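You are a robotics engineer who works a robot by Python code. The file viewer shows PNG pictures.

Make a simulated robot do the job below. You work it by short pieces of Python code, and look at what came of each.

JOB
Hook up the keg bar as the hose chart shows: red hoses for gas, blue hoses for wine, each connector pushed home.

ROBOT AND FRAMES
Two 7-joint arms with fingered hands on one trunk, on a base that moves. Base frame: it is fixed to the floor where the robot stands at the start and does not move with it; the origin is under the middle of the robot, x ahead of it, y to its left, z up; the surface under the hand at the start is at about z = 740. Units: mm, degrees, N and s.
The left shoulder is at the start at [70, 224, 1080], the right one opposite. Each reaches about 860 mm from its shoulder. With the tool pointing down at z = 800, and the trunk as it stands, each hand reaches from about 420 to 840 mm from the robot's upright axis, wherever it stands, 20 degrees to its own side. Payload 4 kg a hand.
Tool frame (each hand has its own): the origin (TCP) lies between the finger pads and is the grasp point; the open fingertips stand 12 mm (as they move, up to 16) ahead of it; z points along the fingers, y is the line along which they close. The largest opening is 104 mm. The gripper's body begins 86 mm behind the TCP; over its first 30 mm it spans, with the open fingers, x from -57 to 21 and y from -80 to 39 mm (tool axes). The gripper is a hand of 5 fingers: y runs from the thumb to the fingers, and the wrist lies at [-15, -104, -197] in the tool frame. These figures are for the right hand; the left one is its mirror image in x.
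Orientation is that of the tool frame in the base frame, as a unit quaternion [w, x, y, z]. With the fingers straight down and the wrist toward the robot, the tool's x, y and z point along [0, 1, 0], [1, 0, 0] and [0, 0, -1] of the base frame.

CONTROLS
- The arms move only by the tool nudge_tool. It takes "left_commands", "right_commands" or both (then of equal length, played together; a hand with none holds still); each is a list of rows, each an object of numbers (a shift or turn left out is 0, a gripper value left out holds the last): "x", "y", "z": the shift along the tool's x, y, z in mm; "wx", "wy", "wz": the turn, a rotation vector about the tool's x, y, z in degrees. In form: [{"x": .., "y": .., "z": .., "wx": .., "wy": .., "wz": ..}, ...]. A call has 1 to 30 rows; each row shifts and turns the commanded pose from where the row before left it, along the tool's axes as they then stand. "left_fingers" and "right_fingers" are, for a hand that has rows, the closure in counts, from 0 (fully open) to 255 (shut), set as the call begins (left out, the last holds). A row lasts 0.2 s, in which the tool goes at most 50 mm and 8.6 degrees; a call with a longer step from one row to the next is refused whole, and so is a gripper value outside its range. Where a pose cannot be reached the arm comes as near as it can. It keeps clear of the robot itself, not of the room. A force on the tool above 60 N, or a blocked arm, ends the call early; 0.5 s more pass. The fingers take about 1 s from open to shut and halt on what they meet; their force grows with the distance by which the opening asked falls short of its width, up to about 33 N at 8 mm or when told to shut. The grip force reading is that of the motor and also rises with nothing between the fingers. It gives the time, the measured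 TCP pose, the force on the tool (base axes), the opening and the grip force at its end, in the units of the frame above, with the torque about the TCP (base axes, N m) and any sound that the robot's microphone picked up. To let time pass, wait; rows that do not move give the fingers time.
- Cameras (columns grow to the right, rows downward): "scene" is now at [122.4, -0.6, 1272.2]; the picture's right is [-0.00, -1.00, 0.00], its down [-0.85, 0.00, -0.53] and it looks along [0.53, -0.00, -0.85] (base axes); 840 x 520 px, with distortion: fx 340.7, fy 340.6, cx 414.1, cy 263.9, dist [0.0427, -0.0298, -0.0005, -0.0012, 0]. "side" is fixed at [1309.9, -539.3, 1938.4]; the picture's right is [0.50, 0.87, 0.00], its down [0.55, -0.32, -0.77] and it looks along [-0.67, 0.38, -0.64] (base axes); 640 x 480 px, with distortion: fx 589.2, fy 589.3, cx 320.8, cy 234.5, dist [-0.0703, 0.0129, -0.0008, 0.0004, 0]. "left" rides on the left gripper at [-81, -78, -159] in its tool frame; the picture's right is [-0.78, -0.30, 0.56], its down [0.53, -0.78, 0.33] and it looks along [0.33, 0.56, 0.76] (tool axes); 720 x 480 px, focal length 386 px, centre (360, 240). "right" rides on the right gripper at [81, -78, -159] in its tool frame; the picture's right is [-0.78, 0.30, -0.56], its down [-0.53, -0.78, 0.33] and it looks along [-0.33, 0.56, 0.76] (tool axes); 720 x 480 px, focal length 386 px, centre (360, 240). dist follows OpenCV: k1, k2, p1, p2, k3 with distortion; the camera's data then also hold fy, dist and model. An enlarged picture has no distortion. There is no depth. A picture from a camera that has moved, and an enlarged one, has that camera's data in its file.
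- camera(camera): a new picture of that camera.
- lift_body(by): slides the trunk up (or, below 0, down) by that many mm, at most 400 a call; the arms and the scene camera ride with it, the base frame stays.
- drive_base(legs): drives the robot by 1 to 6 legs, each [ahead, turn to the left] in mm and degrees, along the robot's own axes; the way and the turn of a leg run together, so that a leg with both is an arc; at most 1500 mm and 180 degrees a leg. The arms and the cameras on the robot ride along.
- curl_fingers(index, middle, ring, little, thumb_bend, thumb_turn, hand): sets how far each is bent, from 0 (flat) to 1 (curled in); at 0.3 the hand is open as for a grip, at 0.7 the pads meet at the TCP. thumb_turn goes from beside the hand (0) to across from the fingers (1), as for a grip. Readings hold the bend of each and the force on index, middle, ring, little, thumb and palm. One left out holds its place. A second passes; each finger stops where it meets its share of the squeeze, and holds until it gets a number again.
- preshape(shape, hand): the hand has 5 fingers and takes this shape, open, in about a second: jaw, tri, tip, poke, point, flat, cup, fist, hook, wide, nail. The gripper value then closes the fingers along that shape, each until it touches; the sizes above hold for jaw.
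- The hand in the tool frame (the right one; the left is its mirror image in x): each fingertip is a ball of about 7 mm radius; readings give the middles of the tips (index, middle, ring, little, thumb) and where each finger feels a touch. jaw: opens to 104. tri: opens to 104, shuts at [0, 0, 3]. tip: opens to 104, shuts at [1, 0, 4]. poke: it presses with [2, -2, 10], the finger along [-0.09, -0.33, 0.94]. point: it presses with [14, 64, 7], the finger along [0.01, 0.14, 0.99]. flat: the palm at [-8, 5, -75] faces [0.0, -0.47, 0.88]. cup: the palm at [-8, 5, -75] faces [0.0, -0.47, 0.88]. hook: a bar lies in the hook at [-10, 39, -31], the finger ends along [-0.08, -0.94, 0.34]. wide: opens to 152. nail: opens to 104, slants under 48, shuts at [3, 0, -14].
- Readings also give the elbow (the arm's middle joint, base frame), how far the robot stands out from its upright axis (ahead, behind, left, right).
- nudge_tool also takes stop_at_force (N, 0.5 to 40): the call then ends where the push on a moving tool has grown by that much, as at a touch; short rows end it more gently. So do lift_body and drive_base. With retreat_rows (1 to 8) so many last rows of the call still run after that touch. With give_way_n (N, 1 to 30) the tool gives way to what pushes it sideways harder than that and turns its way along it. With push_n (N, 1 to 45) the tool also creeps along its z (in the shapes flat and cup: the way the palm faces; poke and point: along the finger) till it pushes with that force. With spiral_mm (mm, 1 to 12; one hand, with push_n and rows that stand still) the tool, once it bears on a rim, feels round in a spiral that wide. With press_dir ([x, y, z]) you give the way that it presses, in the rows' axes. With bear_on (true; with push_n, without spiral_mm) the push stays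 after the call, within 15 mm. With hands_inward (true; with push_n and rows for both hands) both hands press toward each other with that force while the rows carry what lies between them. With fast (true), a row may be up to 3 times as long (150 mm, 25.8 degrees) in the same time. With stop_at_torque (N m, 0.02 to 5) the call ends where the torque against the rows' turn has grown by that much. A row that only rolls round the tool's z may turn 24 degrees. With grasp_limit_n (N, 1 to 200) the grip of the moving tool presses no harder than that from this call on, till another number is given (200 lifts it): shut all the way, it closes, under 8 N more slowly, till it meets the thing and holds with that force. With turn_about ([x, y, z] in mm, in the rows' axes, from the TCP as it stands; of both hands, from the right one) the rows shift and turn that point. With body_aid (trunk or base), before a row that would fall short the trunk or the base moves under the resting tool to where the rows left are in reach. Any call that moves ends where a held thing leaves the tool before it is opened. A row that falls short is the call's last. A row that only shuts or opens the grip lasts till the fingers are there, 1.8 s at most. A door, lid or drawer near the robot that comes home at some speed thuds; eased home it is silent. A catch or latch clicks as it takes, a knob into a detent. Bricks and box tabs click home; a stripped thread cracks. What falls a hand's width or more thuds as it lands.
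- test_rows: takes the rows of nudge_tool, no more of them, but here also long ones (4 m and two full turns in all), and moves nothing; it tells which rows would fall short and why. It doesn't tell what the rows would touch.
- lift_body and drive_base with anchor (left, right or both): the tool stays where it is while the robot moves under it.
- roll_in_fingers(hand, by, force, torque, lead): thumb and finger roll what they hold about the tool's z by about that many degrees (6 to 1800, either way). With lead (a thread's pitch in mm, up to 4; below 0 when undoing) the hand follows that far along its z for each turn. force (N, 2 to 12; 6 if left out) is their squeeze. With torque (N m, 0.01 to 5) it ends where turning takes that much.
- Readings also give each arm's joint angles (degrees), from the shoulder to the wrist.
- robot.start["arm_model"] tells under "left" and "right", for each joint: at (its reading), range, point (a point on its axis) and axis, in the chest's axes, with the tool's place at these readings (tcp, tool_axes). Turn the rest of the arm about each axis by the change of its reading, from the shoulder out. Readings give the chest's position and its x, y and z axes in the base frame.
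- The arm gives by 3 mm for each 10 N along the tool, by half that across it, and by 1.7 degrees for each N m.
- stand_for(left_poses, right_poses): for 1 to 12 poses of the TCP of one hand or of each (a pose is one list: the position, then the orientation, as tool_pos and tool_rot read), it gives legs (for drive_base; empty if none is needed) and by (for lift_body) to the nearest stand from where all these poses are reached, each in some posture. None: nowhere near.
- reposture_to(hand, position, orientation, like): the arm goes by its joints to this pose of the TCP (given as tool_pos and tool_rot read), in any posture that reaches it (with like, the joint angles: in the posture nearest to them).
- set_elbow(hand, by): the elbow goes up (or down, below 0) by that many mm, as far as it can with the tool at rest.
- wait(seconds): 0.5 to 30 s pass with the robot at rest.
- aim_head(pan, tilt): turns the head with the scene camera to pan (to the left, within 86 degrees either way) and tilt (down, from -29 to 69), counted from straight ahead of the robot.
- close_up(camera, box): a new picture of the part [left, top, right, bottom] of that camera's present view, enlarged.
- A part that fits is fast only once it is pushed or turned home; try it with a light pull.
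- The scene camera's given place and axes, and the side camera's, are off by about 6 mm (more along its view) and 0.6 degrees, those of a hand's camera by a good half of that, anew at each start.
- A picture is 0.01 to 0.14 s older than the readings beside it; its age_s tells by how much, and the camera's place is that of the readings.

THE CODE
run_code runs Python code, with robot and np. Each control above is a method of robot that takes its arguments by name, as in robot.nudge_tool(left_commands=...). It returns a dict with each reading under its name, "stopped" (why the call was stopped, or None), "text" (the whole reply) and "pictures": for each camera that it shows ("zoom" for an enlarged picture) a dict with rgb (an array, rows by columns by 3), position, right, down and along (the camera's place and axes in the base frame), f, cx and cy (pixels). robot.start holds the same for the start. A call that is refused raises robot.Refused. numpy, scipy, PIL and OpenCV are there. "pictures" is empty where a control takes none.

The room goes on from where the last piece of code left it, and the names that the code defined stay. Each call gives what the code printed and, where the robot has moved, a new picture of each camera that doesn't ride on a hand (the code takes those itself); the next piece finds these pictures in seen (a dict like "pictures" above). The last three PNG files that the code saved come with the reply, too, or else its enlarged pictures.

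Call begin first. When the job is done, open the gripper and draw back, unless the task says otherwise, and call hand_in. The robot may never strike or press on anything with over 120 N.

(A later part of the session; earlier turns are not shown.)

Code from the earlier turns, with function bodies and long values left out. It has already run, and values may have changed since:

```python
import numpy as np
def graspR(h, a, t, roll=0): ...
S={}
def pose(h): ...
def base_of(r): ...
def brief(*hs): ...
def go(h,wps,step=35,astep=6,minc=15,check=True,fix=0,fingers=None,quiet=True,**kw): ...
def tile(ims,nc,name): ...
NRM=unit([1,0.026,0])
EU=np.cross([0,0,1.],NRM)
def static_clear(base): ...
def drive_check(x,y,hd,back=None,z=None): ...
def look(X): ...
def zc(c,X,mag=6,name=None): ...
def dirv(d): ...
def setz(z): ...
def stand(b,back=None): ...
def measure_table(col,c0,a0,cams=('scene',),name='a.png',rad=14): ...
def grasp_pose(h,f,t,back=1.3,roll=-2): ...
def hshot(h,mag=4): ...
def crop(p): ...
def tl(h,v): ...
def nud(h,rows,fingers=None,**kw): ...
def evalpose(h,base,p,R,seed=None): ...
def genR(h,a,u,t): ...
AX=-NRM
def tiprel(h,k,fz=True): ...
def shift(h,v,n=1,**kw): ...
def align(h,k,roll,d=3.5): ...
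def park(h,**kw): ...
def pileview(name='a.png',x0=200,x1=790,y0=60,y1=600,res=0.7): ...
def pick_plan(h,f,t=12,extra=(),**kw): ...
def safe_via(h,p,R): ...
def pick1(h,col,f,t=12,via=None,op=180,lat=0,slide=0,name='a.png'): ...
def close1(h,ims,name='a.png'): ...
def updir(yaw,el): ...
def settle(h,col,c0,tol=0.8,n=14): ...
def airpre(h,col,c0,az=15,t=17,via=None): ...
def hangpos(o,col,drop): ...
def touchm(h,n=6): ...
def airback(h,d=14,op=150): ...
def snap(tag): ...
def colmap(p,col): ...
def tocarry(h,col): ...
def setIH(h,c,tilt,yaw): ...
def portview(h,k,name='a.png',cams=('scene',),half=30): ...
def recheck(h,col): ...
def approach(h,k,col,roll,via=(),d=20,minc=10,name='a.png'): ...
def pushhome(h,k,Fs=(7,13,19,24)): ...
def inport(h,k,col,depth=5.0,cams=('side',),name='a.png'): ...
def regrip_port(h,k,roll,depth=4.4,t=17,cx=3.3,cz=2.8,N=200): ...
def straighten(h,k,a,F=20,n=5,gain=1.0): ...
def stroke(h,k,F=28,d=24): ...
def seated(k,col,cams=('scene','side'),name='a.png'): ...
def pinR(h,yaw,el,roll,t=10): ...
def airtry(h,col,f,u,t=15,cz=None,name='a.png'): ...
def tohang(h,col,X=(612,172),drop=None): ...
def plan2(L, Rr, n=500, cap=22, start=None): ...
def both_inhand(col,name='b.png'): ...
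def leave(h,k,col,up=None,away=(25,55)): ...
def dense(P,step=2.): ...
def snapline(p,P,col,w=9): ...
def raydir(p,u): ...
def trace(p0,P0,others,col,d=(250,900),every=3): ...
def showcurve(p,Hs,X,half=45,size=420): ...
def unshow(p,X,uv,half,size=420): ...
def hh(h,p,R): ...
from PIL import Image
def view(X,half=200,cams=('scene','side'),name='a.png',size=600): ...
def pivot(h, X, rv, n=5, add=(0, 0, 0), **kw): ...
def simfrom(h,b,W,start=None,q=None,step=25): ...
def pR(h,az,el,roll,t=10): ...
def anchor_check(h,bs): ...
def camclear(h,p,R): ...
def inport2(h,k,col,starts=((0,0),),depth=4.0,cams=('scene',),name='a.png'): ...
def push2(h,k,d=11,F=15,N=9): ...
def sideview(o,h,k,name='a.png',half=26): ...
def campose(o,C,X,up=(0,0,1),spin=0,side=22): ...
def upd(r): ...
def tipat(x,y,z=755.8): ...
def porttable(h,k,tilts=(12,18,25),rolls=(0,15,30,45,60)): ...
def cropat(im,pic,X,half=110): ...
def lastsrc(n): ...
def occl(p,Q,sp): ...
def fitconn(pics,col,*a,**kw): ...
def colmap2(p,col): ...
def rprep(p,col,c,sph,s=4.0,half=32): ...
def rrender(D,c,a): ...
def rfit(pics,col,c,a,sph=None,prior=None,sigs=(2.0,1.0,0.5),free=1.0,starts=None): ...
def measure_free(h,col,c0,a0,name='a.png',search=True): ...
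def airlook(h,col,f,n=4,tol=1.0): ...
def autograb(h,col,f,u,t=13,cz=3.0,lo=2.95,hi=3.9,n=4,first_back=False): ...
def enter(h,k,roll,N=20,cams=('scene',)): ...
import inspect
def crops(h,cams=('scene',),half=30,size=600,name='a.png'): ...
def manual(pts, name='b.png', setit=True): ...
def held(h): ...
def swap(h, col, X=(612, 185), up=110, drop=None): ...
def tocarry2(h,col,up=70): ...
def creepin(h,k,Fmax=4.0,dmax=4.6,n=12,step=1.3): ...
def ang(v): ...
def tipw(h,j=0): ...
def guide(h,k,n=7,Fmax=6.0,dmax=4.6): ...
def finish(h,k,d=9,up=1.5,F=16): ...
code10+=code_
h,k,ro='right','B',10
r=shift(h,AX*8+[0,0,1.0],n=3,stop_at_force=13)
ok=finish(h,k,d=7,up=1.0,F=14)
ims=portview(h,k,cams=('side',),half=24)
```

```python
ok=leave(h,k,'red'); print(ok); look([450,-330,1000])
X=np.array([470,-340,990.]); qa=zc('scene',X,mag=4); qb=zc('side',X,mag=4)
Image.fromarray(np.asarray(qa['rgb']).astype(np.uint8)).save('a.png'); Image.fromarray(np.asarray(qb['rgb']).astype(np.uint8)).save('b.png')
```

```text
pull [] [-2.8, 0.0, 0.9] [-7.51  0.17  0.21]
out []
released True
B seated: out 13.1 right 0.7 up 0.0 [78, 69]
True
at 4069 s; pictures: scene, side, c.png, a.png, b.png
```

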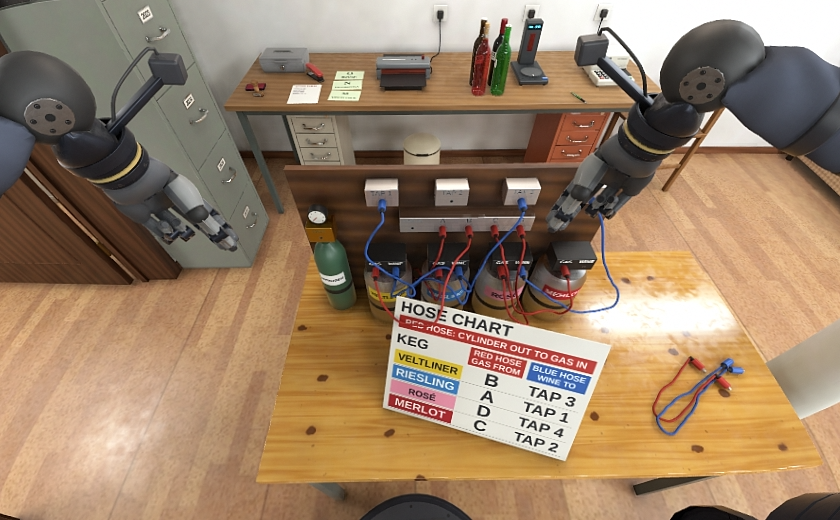

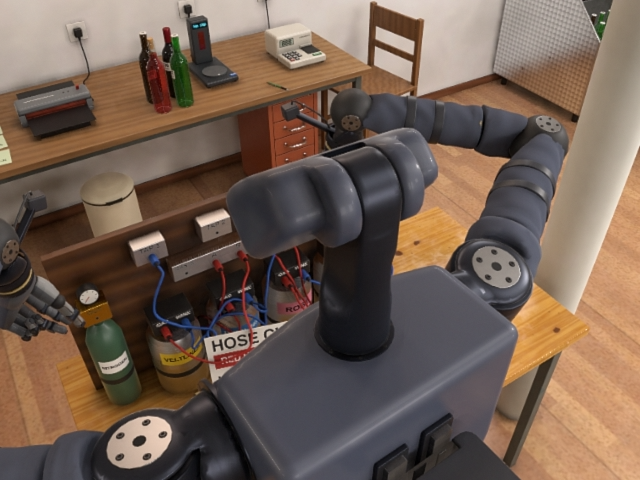

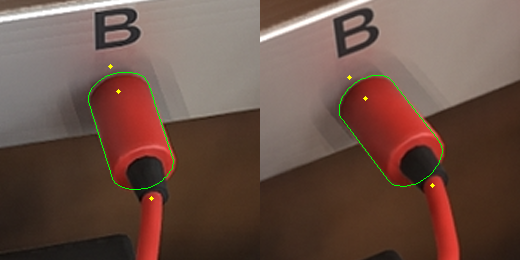

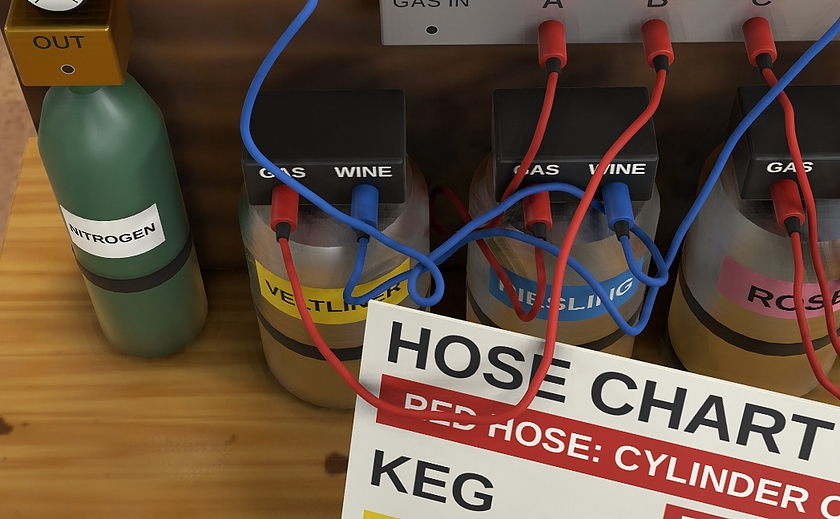

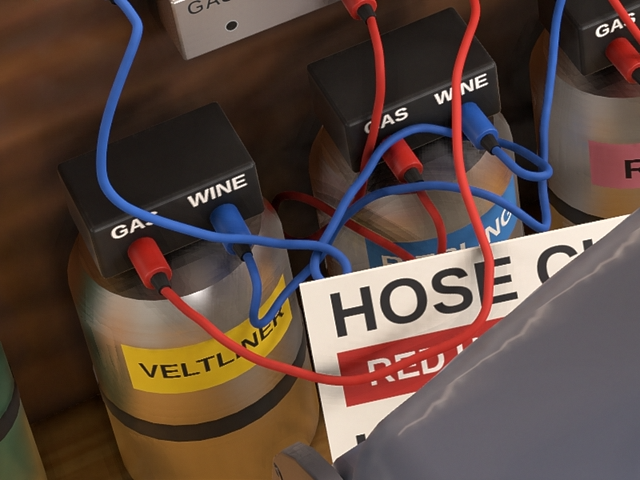

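```python
T=trace(qa,[(284,242),(292,275),(310,325),(340,370),(380,402),(425,415),(480,421),(515,412),(540,380),(552,330),(560,265),(585,195),(615,145),(652,105),(662,75)],[(qb,[(165,292),(200,322),(245,355),(300,374),(350,380),(410,360),(460,335),(484,312),(488,270),(477,230),(460,165),(457,90),(468,40),(476,2)])],'red',d=(450,1000),every=8)
print(T.round(0))
```

```text
[[ 435. -421.  958.    0.]
 [ 469. -410.  960.    0.]
 [ 498. -398.  959.    0.]
 [ 524. -380.  962.    0.]
 [ 541. -359.  960.    0.]
 [ 557. -335.  973.    0.]
 [ 654. -313. 1142.    0.]
 [ 553. -285.  973.    0.]
 [ 545. -275. 1001.    0.]
 [ 520. -270. 1008.    0.]
 [ 494. -266. 1013.    0.]
 [ 467. -257. 1017.    0.]
 [ 443. -246. 1025.    0.]
 [ 415. -230. 1026.    0.]
 [ 393. -211. 1031.    0.]]
at 4069 s; pictures: none, as the robot has not moved
```

```python
stand((1100,170,180,1400)); look([590,400,740]); pileview(x0=440,x1=790,y0=200,y1=600,res=0.45)
```

```text
drive clear [(132, False), (112, True)] end 167
base [1107.2, 180.3, 179.6]
at 4081 s; pictures: scene, side, a.png
```

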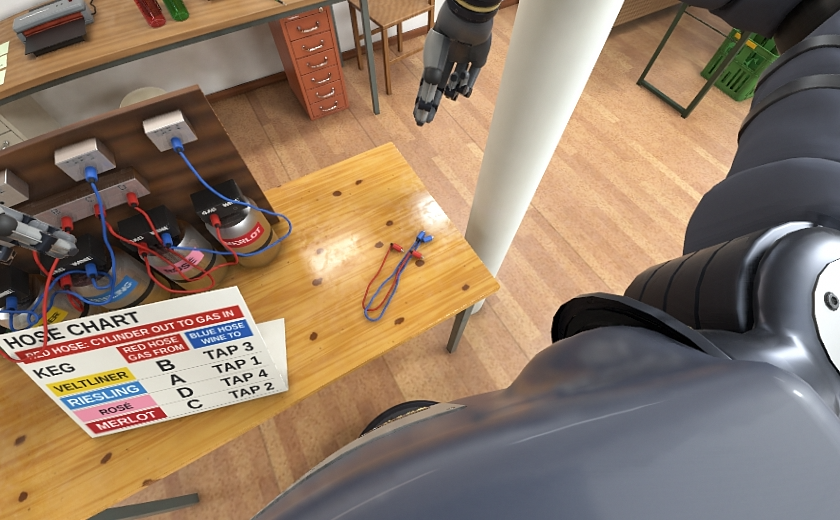

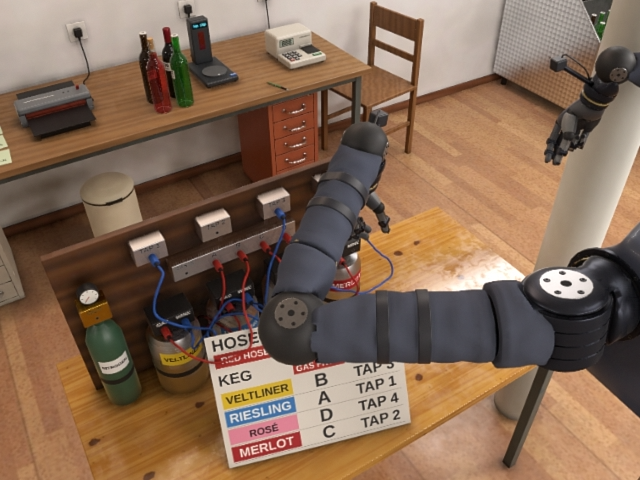

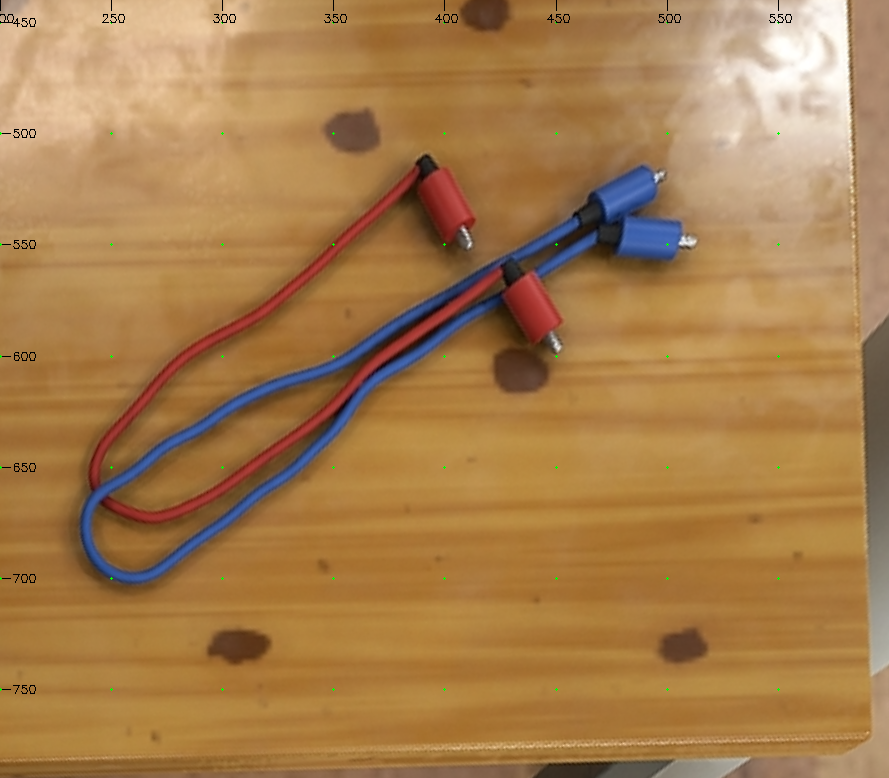

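```python
fe=measure_table('red',np.array([531,400,747.7]),dirv(25),name='a.png',rad=9)
for h_ in ('left','right'):
    p,R=grasp_pose(h_,fe,10); print(h_,p.round(0),R.round(2).T.tolist()); b_=pick_plan(h_,fe,t=10); print(np.round(b_[0]),b_[1])
```

```text
conn [532.39 400.4  747.05] 27.5 pitch 0.0 [84] (0.31, 0.118, 0.11, [])
left [531. 399. 757.] [[-0.88, -0.45, -0.17], [-0.46, 0.89, 0.03], [0.14, 0.11, -0.98]]
hand clear {'bar': (182, 23), 'chart': (204, 23), 'plugs': (222, 23)} {'bar': (184, 23), 'chart': (199, 23), 'plugs': (222, 23)}
here -60 stand [1099.  227.  140. 1352.] 30 [(31, [16, 21, -18, 61, 56, -40, -32]), (31, [29, 46, -55, 81, 61, -31, 5])]
[1099.  227.  140. 1352.] 30
right [531. 399. 757.] [[0.87, 0.46, 0.17], [0.46, -0.89, 0.03], [0.17, 0.05, -0.98]]
hand clear {'bar': (253, 17), 'chart': (353, 16), 'plugs': (336, 17)} {'bar': (253, 17), 'chart': (344, 16), 'plugs': (326, 17)}
here -60 stand [1079.  188.  201. 1213.] 30 [(30, [43, 55, -62, 60, 112, -83, -102]), (33, [73, 66, -98, 73, 130, -78, -99])]
[1079.  188.  201. 1213.] 30
at 4081 s; pictures: a.png
```

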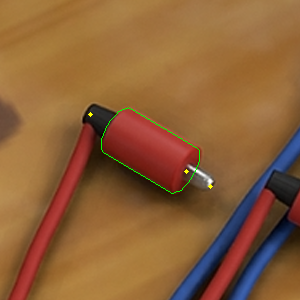

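```python
h='left'; p,R=grasp_pose(h,fe,10)
W=[(safe_via(h,p,R),R),(p+[0,0,25],R),(p,R),(p+[-5,0,40],R),(np.array([500,380,850.]),pR('left',40,10,15)),(np.array([490,330,980.]),pR('left',55,22,20)),(np.array([540,300,1150.]),pR('left',65,35,15)),(np.array([580,280,1300.]),pR('left',70,42,10))]
for b_ in ((1099,227,140,1352),(1085,260,150,1360),(1070,300,158,1360),(1060,330,165,1360)):
    print(b_,round(evalpose(h,b_,p,R)[0]),static_clear(b_),[min(drive_check(b_[0],b_[1],b_[2],back=k_).values()) for k_ in (False,True)])
    print('   ',simfrom(h,b_,W))
```

```text
(1099, 227, 140, 1352) 30 {'bar': 260, 'chart': 263, 'pillar': 219, 'plugs': 256, 'table': 450} [94, 72]
    {'err': 0.0, 'jm': 17, 'q': array([ 56., 105., -47., 127., 118., -38.,  53.]), 'bar': (100, 19), 'chart': (38, 37), 'pillar': (216, 8), 'plugs': (121, 40), 'table': (5, 5)}
(1085, 260, 150, 1360) 25 {'bar': 246, 'chart': 273, 'pillar': 127, 'plugs': 257, 'table': 458} [61, 54]
    {'err': 0.0, 'jm': 19, 'q': array([ 19.,  92.,  -8., 125., 112., -44.,  55.]), 'bar': (100, 19), 'chart': (36, 37), 'pillar': (216, 8), 'plugs': (123, 21), 'table': (5, 5)}
(1070, 300, 158, 1360) 25 {'bar': 222, 'chart': 279, 'pillar': 59, 'plugs': 230, 'table': 458} [24, 6]
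    {'err': 0.0, 'jm': 21, 'q': array([ 37.,  75., -18., 123., 105., -59.,  56.]), 'bar': (100, 19), 'chart': (36, 38), 'pillar': (216, 8), 'plugs': (123, 21), 'table': (5, 5)}
(1060, 330, 165, 1360) 22 {'bar': 211, 'chart': 259, 'pillar': 17, 'plugs': 216, 'table': 458} [0, -23]
    {'err': 0.0, 'jm': 24, 'q': array([ 47.,  68., -27., 120., 105., -63.,  53.]), 'bar': (100, 19), 'chart': (39, 38), 'pillar': (216, 8), 'plugs': (123, 21), 'table': (5, 5)}
at 4081 s; pictures: none, as the robot has not moved
```

```python
go('right',[park('right',lat=200,ahead=440)],minc=15)
stand((1092,238,146,1360)); look(fe['c']); fe=measure_table('red',fe['c'],fe['a'],name=None,rad=9)
ok=pick1('left','red',fe,t=10,op=185); print(ok); brief('left'); touchm('left',3)
```

```text
drive clear [(81, False), (71, True)] end 181
base [1096.8, 233.4, 145.2]
conn [532.27 400.33 747.05] 28.8 pitch -0.0 [83] (0.32, 0.113, 0.04, [])
conn [534.14 399.38 747.05] 28.5 pitch -0.0 [48] (0.22, 0.159, 0.16, [])
down z 753.0 [0.4, 0.0, 5.0] [0.0, 0.6, 0.0, 0.0, 4.0, 0.1]
   gap 9.3 F [7.8, 7.9, 0.1, 0.0, 16.1, 0.1] d [[-0.4, -4.0, 1.7], [0.8, -4.8, 1.4], [0.2, 4.3, 1.3]] touch [[-9.4, 5.0, 5.2], [10.0, 6.7, 4.6], [-0.7, -9.1, 4.7]]
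   gap 9.1 F [7.8, 6.6, 0.0, 0.0, 14.1, 0.0] d [[-0.1, -4.3, 1.4], [-0.6, -5.4, 1.9], [0.1, 5.0, 1.1]] touch [[-9.1, 4.7, 4.9], [8.4, 6.1, 5.3], [-0.8, -8.4, 4.5]]
True
t 4102.3 stopped None base [1096.8  234.9  145.2 1359.8]
  left [530.1, 397.0, 765.0] [0.078, -0.245, 0.966, 0.038] F [-0.3, 0.3, 0.3] gap 9.1 grip 15.8 q [43.0, 34.0, -86.0, 58.0, 86.0, -12.0, -10.0]
   touch z [4.9 5.  5. ] M 4.96 dz [1.4 1.6 1.6] dx [ 0.3  0.6 -0.4] x [-8.7  9.6 -1.3] y [ 5.   7.4 -9.6] gap 9.1 F [7.9, 6.6, 14.1]
at 4103 s; pictures: scene, side, a.png
```

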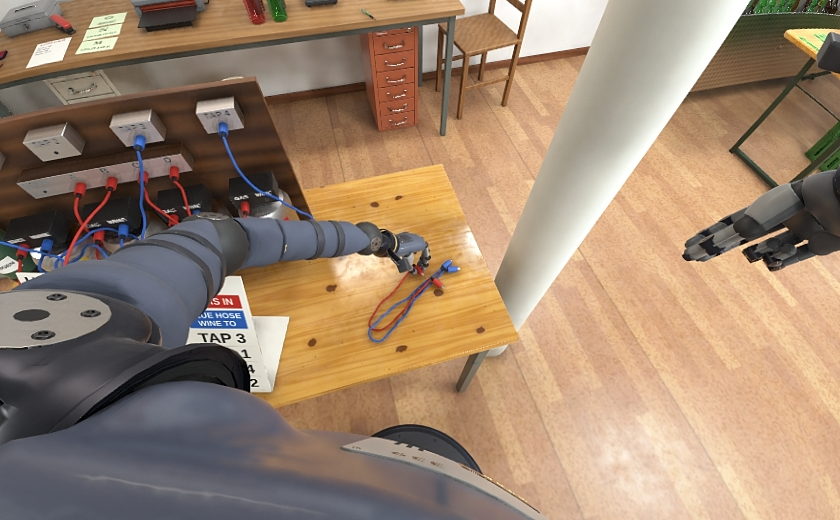

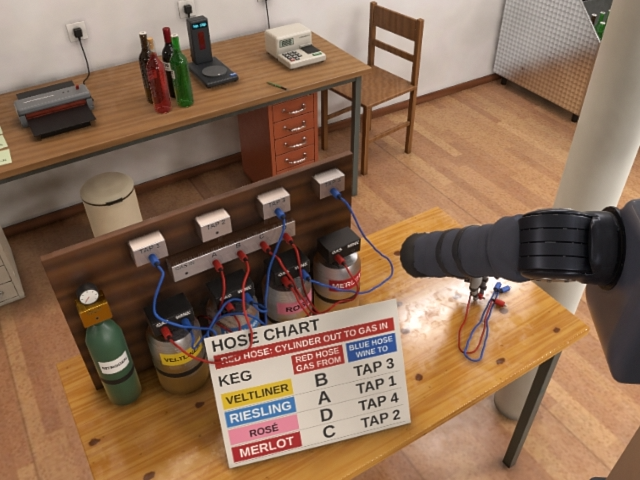

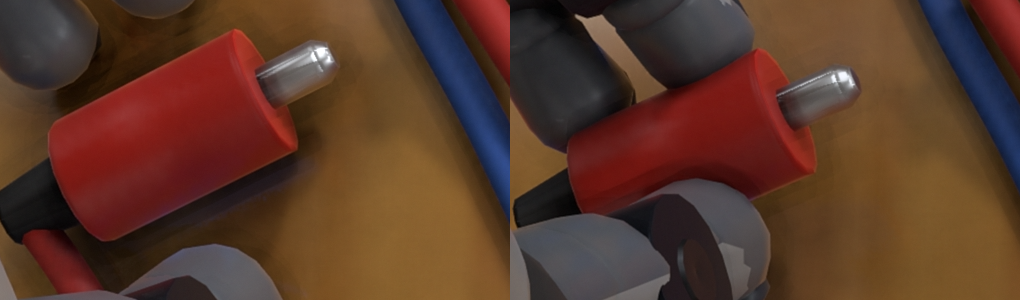

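```python
s_=lastsrc('close1'); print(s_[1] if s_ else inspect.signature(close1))
h='left'
r=shift(h,[0,0,-14],n=5,stop_at_force=2); print(S[h+'_tool_pos'],S[h+'_force'])
nud(h,[{}]*4,210); print(S[h+'_finger_gap'],S[h+'_fingertips'])
r=nud(h,[{}]*4,push_n=4,press_dir=tl(h,[0,0,-1])); print('down z',pose(h)[0][2],S[h+'_force'],S[h+'_finger forces']); ims=[crop(hshot(h))]
ok=close1(h,ims,'a.png'); print(ok); touchm(h,3)
```

```text
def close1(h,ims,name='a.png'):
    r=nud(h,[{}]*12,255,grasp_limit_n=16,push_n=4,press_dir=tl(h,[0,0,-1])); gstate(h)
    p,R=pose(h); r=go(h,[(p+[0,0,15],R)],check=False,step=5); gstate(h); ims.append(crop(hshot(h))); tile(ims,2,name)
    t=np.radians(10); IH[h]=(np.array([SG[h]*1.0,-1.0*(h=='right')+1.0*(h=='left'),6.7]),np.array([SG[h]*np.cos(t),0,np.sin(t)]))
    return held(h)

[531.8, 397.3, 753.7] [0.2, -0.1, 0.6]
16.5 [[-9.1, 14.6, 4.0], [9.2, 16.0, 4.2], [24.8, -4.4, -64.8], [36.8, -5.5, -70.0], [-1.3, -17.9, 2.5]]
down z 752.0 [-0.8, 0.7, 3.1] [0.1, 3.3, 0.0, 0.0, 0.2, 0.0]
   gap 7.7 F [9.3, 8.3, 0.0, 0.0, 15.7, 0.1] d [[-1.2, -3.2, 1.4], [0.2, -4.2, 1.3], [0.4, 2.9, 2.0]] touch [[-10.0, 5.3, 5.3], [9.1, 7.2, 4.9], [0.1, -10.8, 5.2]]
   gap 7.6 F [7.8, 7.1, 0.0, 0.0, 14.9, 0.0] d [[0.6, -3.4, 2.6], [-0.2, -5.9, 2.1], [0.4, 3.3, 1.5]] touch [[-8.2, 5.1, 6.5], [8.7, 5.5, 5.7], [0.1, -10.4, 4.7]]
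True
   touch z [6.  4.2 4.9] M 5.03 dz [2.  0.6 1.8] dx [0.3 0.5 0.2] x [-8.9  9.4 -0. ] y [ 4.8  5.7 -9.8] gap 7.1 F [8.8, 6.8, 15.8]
at 4112 s; pictures: scene, side, a.png
```

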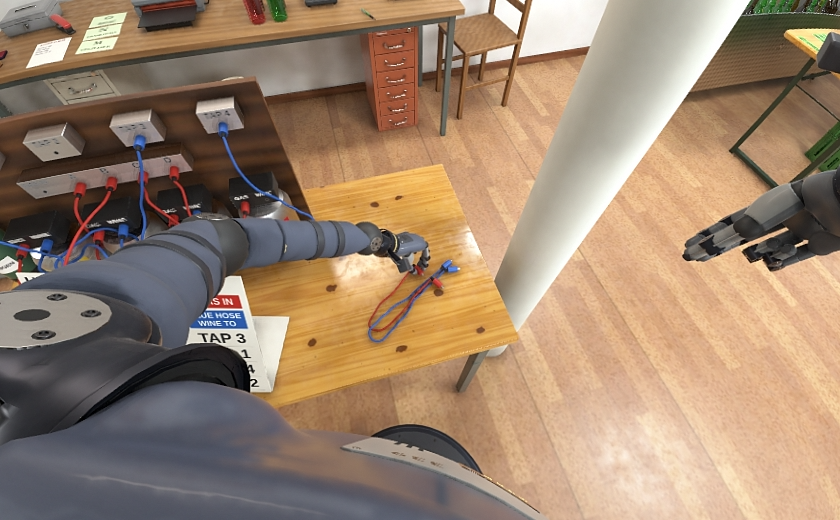

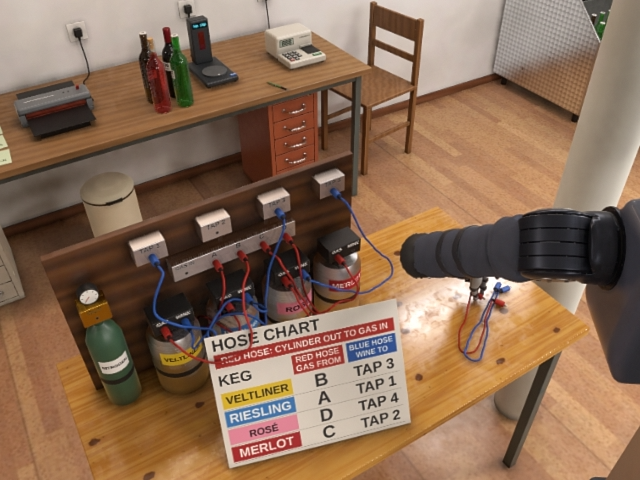

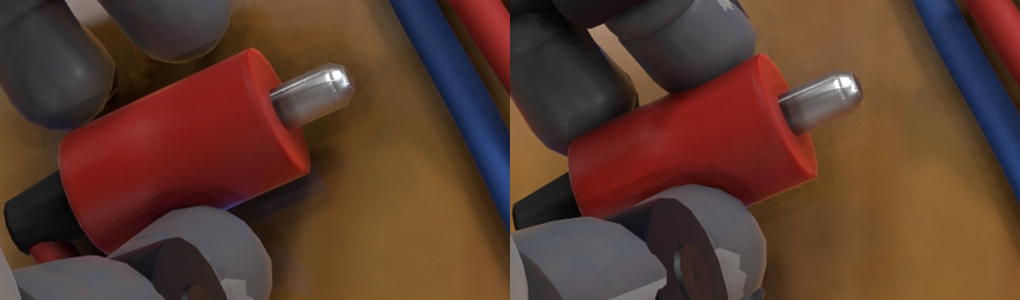

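```python
nud(h,[{}]*1,255,grasp_limit_n=10); p,R=pose(h)
r=go(h,[(p+[-5,0,30],R),(np.array([500,390,860.]),pR('left',40,10,15)),(np.array([500,350,990.]),pR('left',55,22,20)),(np.array([520,320,1090.]),pR('left',62,32,16))],step=14,astep=5,stop_at_force=2.5); brief(h); touchm(h,1); view([600,340,800],half=180,cams=('scene',),size=800)
```

```text
t 4127.1 stopped None base [1096.8  234.7  145.2 1360.2]
  left [521.5, 318.7, 1092.0] [0.376, -0.454, 0.805, 0.07] F [0.0, -0.2, 0.7] gap 8.9 grip 9.6 q [60.0, 72.0, -74.0, 101.0, 106.0, -40.0, 32.0]
   touch z [5.8 4.8 5. ] M 5.20 dz [2.2 1.  1.9] dx [ 0.3 -0.8 -0.4] x [-8.4  8.7 -0.5] y [ 3.8  5.4 -9.7] gap 8.8 F [5.6, 4.4, 9.9]
at 4128 s; pictures: scene, side, a.png
```

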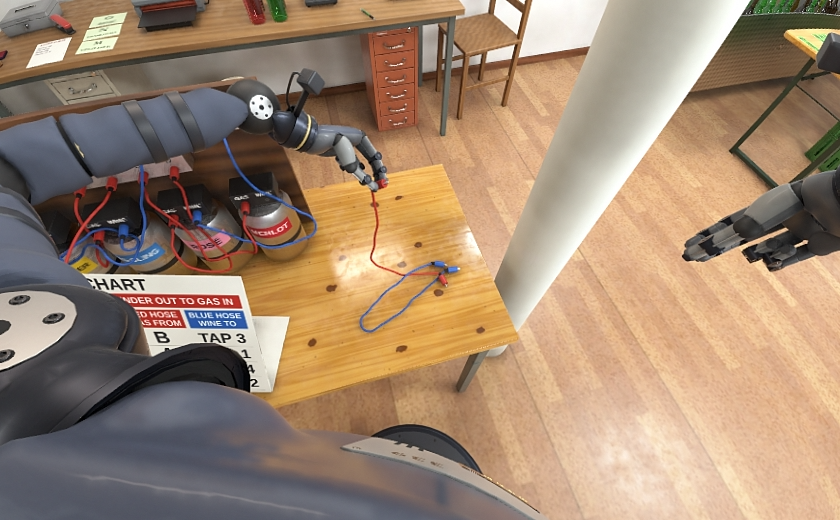

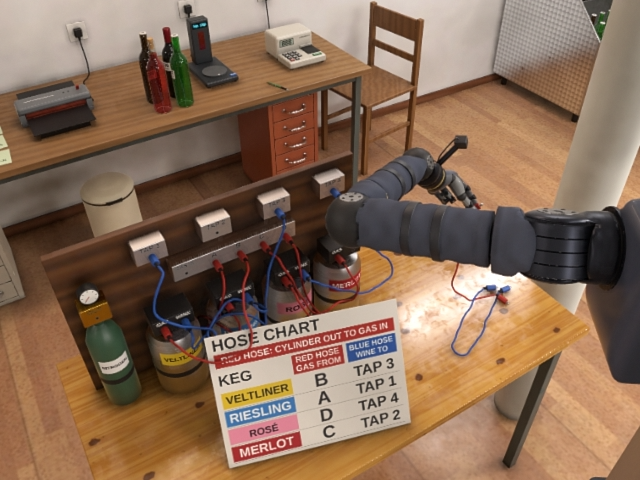

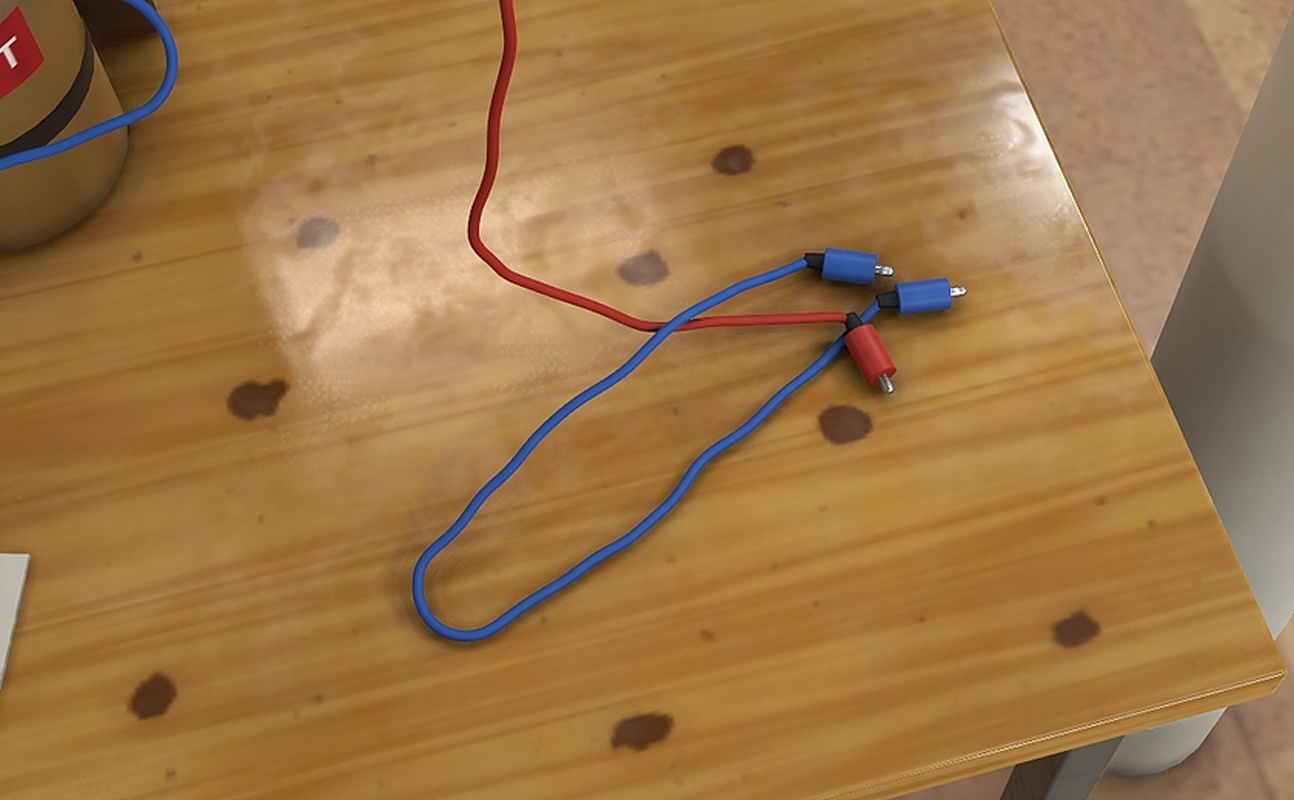

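```python
r=go(h,[(np.array([540,290,1200.]),pR('left',66,38,13)),(np.array([570,270,1310.]),pR('left',70,42,10))],step=12,astep=5,stop_at_force=2.5); brief(h); touchm(h,1); view([590,330,820],half=180,cams=('scene',),size=800)
```

```text
t 4137.1 stopped None base [1096.8  234.6  145.2 1360.2]
  left [570.8, 271.6, 1308.5] [0.405, -0.496, 0.747, 0.178] F [0.1, 0.3, -0.3] gap 8.5 grip 9.7 q [71.0, 94.0, -57.0, 123.0, 112.0, -47.0, 56.0]
   touch z [6.6 4.9 4.9] M 5.47 dz [3.  2.2 1.8] dx [ 0.9 -0.6  0.1] x [-7.8  8.9  0. ] y [  4.    6.2 -10. ] gap 8.5 F [5.4, 4.2, 9.4]
at 4138 s; pictures: scene, side, a.png
```

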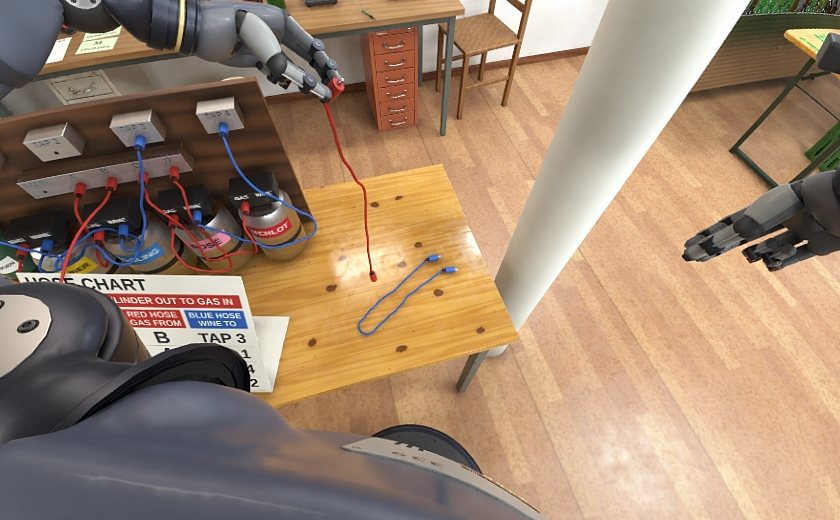

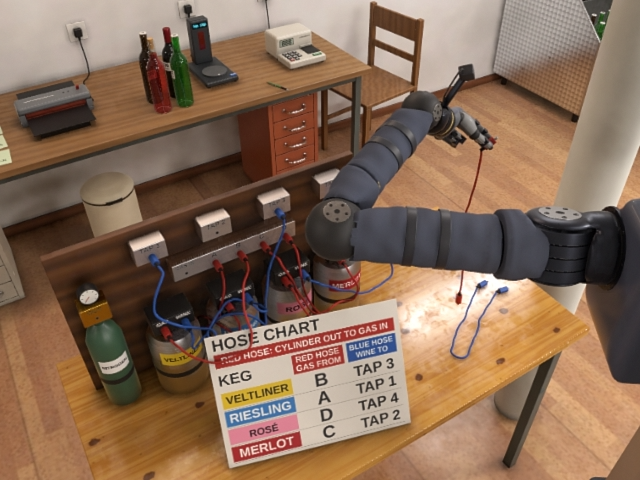

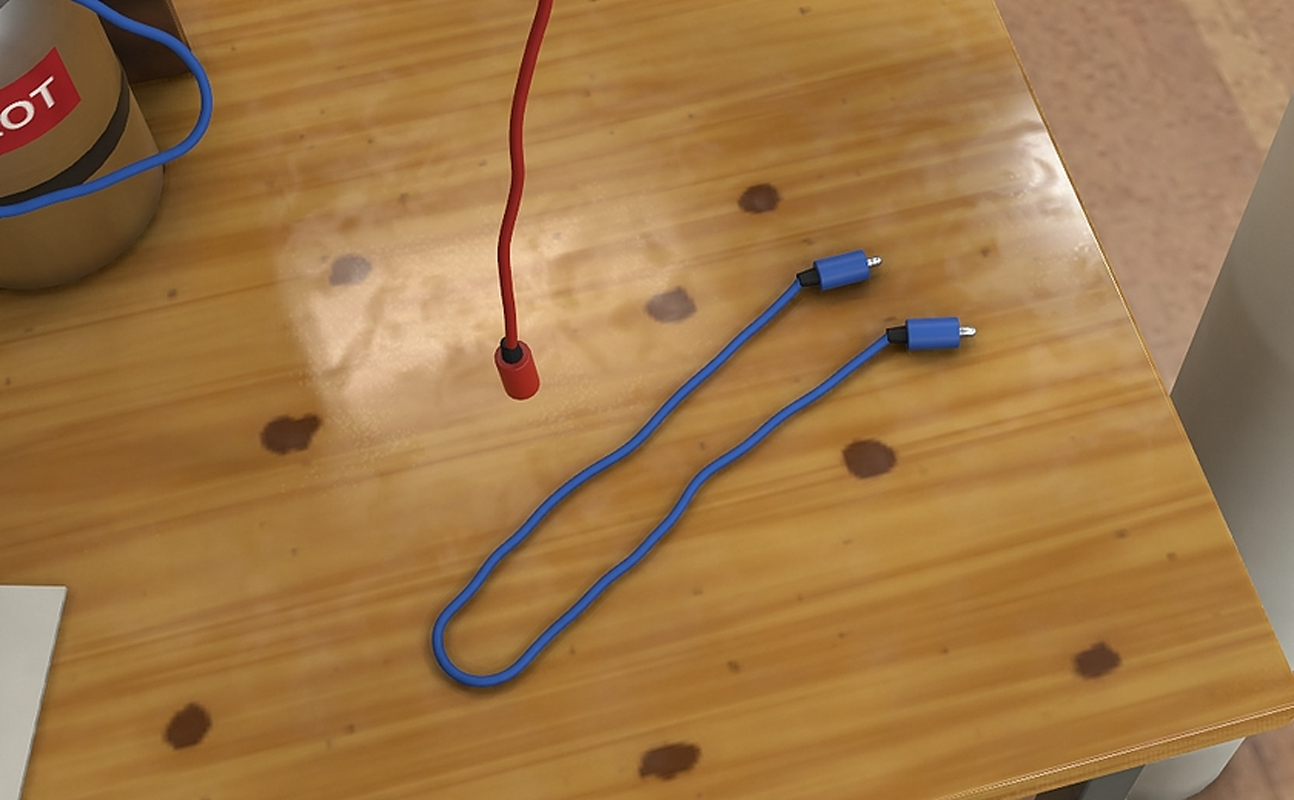

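```python
setz(1435); print(static_clear((1097,235,163,1435)))
upd(robot.drive_base(legs=[[0,19]],anchor='left')); print(base_of(S),S['stopped']); hd=base_of(S)[2]
go(h,[(np.array([590,290,1480.]),graspR('left',updir(hd-90,42),10,-10))],step=20); touchm(h,1)
c0=hangpos('left','red',452); print(c0)
u,f=airpre('right','red',c0,t=10); tile(f['ims'],2,'a.png'); touchm(h,1)
```

```text
{'bar': 311, 'chart': 360, 'pillar': 127, 'plugs': 310, 'table': 535}
(1096.4, 234.9, 163.87753022373394, 1431.1) None
   touch z [4.1 4.5 5.5] M 4.70 dz [-0.2  0.7  0.7] dx [-0.1  1.2 -0.1] x [-8.7  9.2  0.4] y [  3.7   5.6 -10.3] gap 6.9 F [5.7, 3.8, 9.8]
guess [ 582.21  261.84 1029.6 ] blobs [array([ 592.,  272., 1030.]), array([ 515.,  125., 1030.]), array([ 519.,   99., 1030.]), array([ 509.,   51., 1030.])]
[ 591.55  272.16 1029.6 ]
settled after 3
free [ 580.96  274.75 1021.87] [ 0.01 -0.   -1.  ] [100, 99] (4.0, 0.1, 0, [0.6])
   touch z [5.4 4.8 4.7] M 4.97 dz [1.9 0.5 2. ] dx [1.1 1.1 0. ] x [-8.  10.1  0.1] y [ 3.5  5.5 -9.5] gap 7.0 F [5.5, 3.9, 9.1]
at 4163 s; pictures: scene, side, a.png
```

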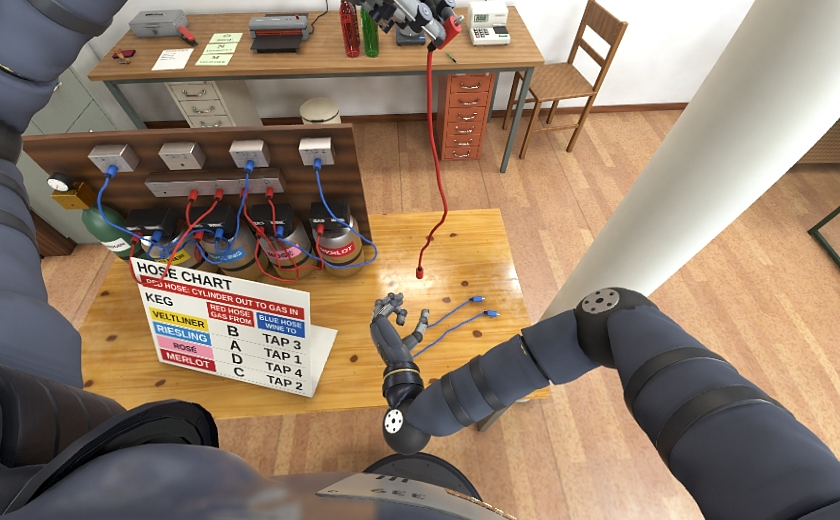

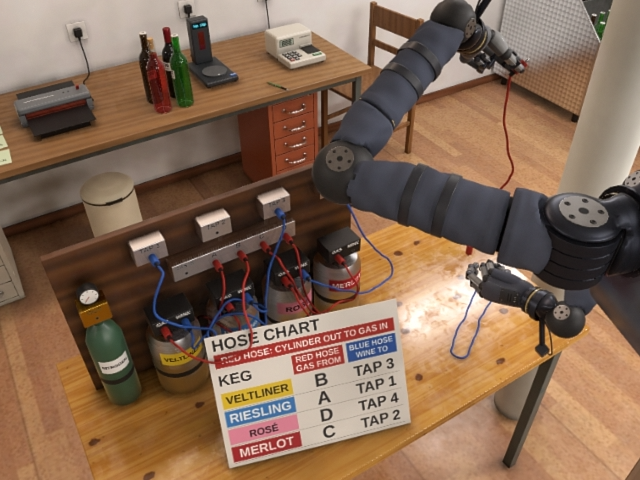

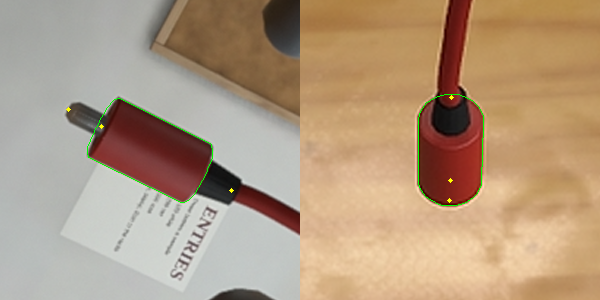

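```python
ok=autograb('right','red',f,u,t=9,cz=2.9,n=2,lo=2.75,hi=3.5); print(ok); nud('right',[{}]*2,255,grasp_limit_n=10); touchm('right',3); touchm('left',1)
```

```text
free [ 581.17  273.94 1022.29] [ 0.    0.01 -1.  ] [100, 99] (5.4, 0.1, 0, [-0.4])
free [ 581.14  273.94 1022.25] [ 0.    0.01 -1.  ] [100, 98] (6.1, 0.1, 0, [-0.4])
   touch z [3.9 1.8 1.9] M 2.54 dz [-0.3 -2.5  0.1] dx [-0.1 -0.7  0.3] x [ 9.  -8.2  0. ] y [ 9.2  7.2 -7.2] gap 10.7 F [6.9, 6.6, 13.2]
   touch z [4.  2.  1.8] M 2.60 dz [-0.2 -2.3  0. ] dx [ 0.  -0.2  0.2] x [ 9.1 -7.7 -0.1] y [ 9.1  6.8 -6.8] gap 10.7 F [6.8, 6.7, 13.2]
try 0 cz 2.9 M 2.6
free [ 581.84  273.3  1021.86] [ 0.01  0.01 -1.  ] [100, 100] (6.1, 0.1, 0, [0.0])
free [ 582.47  272.8  1022.73] [-0.    0.01 -1.  ] [99, 98] (6.0, 0.1, 0, [-0.5])
free [ 582.58  272.78 1022.73] [ 0.    0.01 -1.  ] [100, 98] (5.1, 0.1, 0, [-0.5])
   touch z [5.  3.1 3.9] M 4.02 dz [0.6 0.3 1.1] dx [-0.7 -0.3 -0.3] x [ 7.7 -7.9 -0.6] y [  6.3   5.2 -10. ] gap 9.6 F [5.7, 6.9, 12.6]
   touch z [5.3 3.4 4.2] M 4.31 dz [1.2 0.6 1.4] dx [-0.4  0.1  0.5] x [ 8.3 -7.5  0.2] y [  5.8   5.1 -10.2] gap 10.1 F [5.7, 7.3, 13.0]
try 1 cz 3.38 M 4.31
False
   touch z [6.  3.  3.9] M 4.32 dz [ 1.9 -0.8  0.5] dx [1.  1.5 0.2] x [ 8.4 -7.8  0. ] y [  6.2   5.2 -10. ] gap 10.0 F [3.8, 4.8, 8.7]
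   touch z [6.  5.6 5.2] M 5.60 dz [2.7 1.8 2.5] dx [-0.4  1.5  0.4] x [-8.  10.1  0.1] y [ 4.4  6.8 -9.6] gap 7.1 F [6.0, 4.4, 10.4]
at 4201 s; pictures: scene, side, b.png, a.png
```

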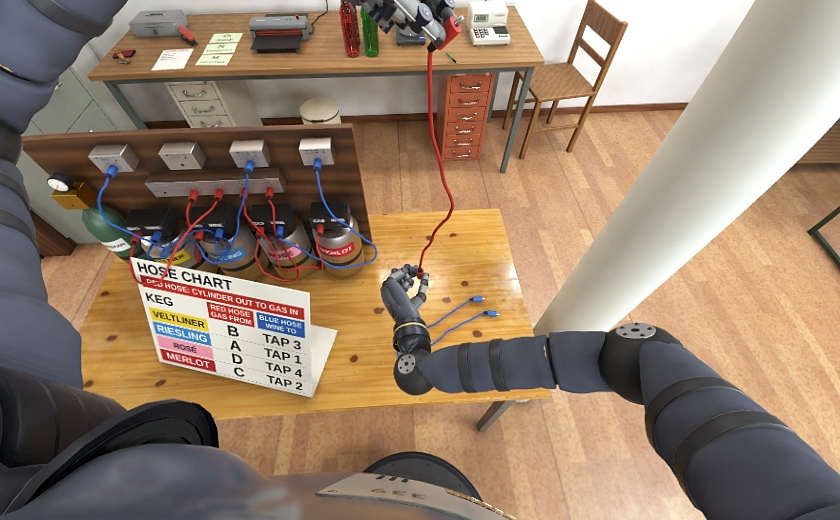

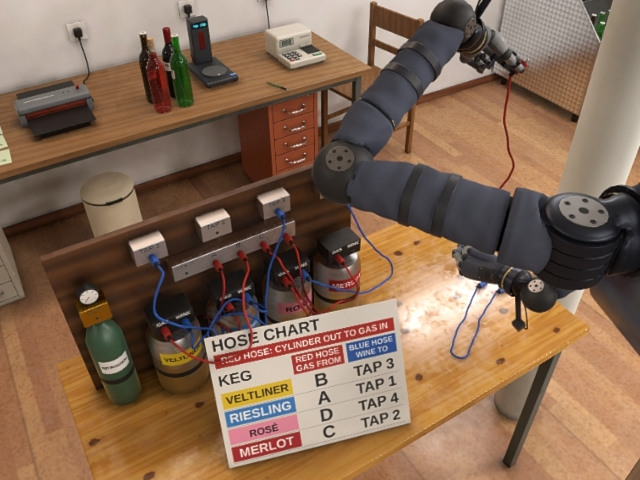

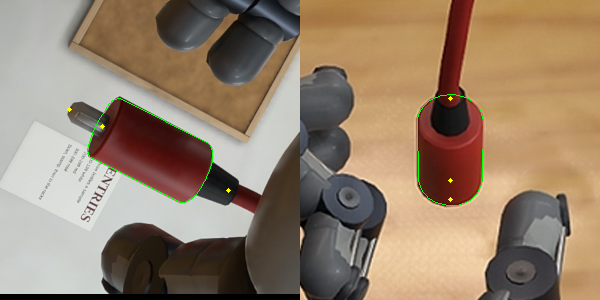

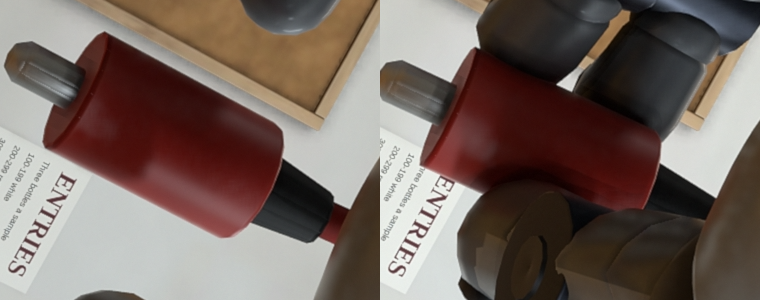

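```python
code_='''
def quick(h,lo=2.8,hi=3.5,n=3,M=None):
    M=M or touchm(h,3)
    for i in range(n):
        if M is None or lo<=M<=hi: break
        dz=float(np.clip((M-3.1)*0.9,-1.6,1.6))
        nud(h,[{}]*3,200); nud(h,[dict(z=dz),{},{},{}]); nud(h,[{}]*4,255,grasp_limit_n=12); M=touchm(h,4)
    nud(h,[{}],255,grasp_limit_n=10); return M
'''
code10+=code_; exec(code_)
M=quick('right',M=4.3); print(M); touchm('left',1)
Image.fromarray(crop(hshot('right'))).save('a.png')
```

```text
touch z [3.  1.1 1.8] M 1.97 dz [-0.6 -2.3 -1.1] dx [ 0.  -0.   0.1] x [ 8.8 -8.1  0.1] y [ 6.7  8.  -7.8] gap 10.5 F [5.9, 4.9, 10.9]
   touch z [4.2 3.1 3.8] M 3.71 dz [ 0.3 -1.1  1.6] dx [ 0.4 -0.6 -0.6] x [ 8.4 -9.2 -0.9] y [ 7.8  6.8 -8. ] gap 10.7 F [5.7, 5.6, 11.4]
   touch z [4.3 4.2 2.9] M 3.80 dz [ 0.6  0.3 -0.2] dx [-0.  -0.2 -0.2] x [ 9.  -8.2  0.1] y [ 6.6  7.1 -7.9] gap 8.3 F [6.3, 6.3, 12.5]
3.8000000000000003
   touch z [4.7 5.3 4.6] M 4.87 dz [0.2 1.7 1.3] dx [ 1.4  1.3 -0.3] x [-7.6 10.6 -0.3] y [  3.6   6.2 -10. ] gap 8.8 F [5.4, 4.3, 9.8]
at 4220 s; pictures: scene, side, a.png
```

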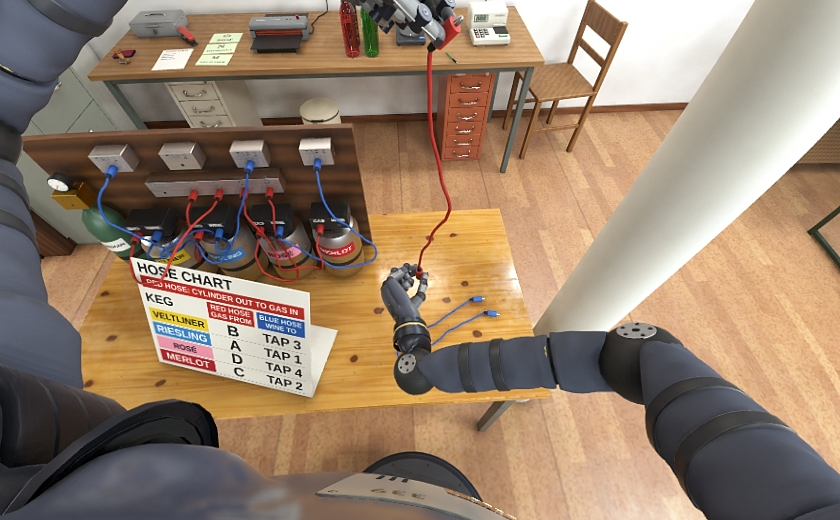

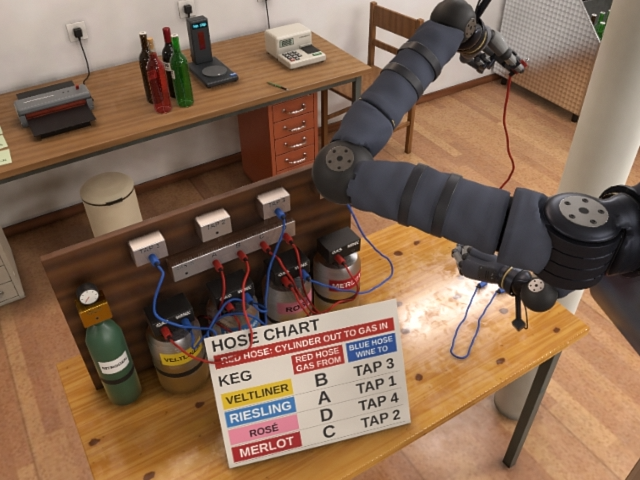

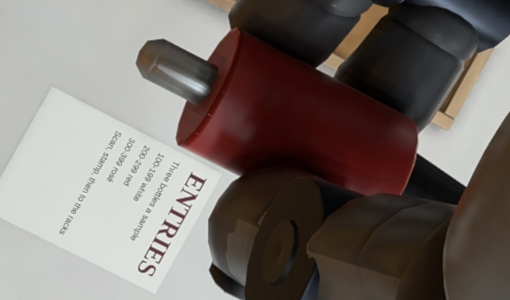

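```python
u=swap('right','red',X=(585,280),drop=425); touchm('right',2)
if u is not None:
    airback('left',55); upd(robot.wait(seconds=2)); c0=hangpos('right','red',455); print(c0)
    R=genR('left',[0,0,-1],u,10); go('left',[(c0-u*65-R[:,1]*20+[0,0,5],R)],minc=20); look(c0); settle('left','red',c0)
    f=measure_free('left','red',c0,[0,0,-1],name='a.png')
```

```text
0 [5.6, 4.9, 0.0, 0.0, 10.3, 0.0] [5.5, 4.1, 0.0, 0.0, 9.6, 0.0] [0.9, 0.0, -1.0] [0.1, 0.9, -0.4]
1 [5.6, 4.9, 0.0, 0.0, 10.2, 0.0] [5.4, 4.3, 0.0, 0.0, 9.5, 0.1] [0.4, 0.5, 0.2] [0.8, -0.4, 0.2]
2 [5.5, 4.9, 0.0, 0.0, 10.3, 0.0] [5.3, 4.0, 0.0, 0.0, 9.2, 0.0] [-1.2, -0.1, -0.3] [0.0, -0.3, -0.6]
3 [5.3, 4.8, 0.1, 0.1, 10.2, 0.0] [5.3, 4.0, 0.0, 0.0, 8.9, 0.0] [-1.2, 0.7, -0.1] [0.6, -0.6, -0.7]
   touch z [4.2 4.  3.4] M 3.88 dz [ 0.4 -0.1  0.4] dx [0.5 0.1 0. ] x [ 8.2 -9.2 -0.1] y [ 7.   7.  -8.3] gap 9.0 F [5.4, 4.8, 10.3]
guess [ 589.64  292.59 1015.3 ] blobs [array([ 600.,  269., 1015.]), array([ 504.,  124., 1015.]), array([ 509.,   96., 1015.]), array([ 444.,   46., 1015.])]
[ 599.87  269.48 1015.3 ]
settled after 2
free [ 595.43  269.31 1015.63] [-0.01 -0.05 -1.  ] [100, 98] (4.6, 0.1, 0, [-0.7])
at 4259 s; pictures: scene, side, a.png
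```

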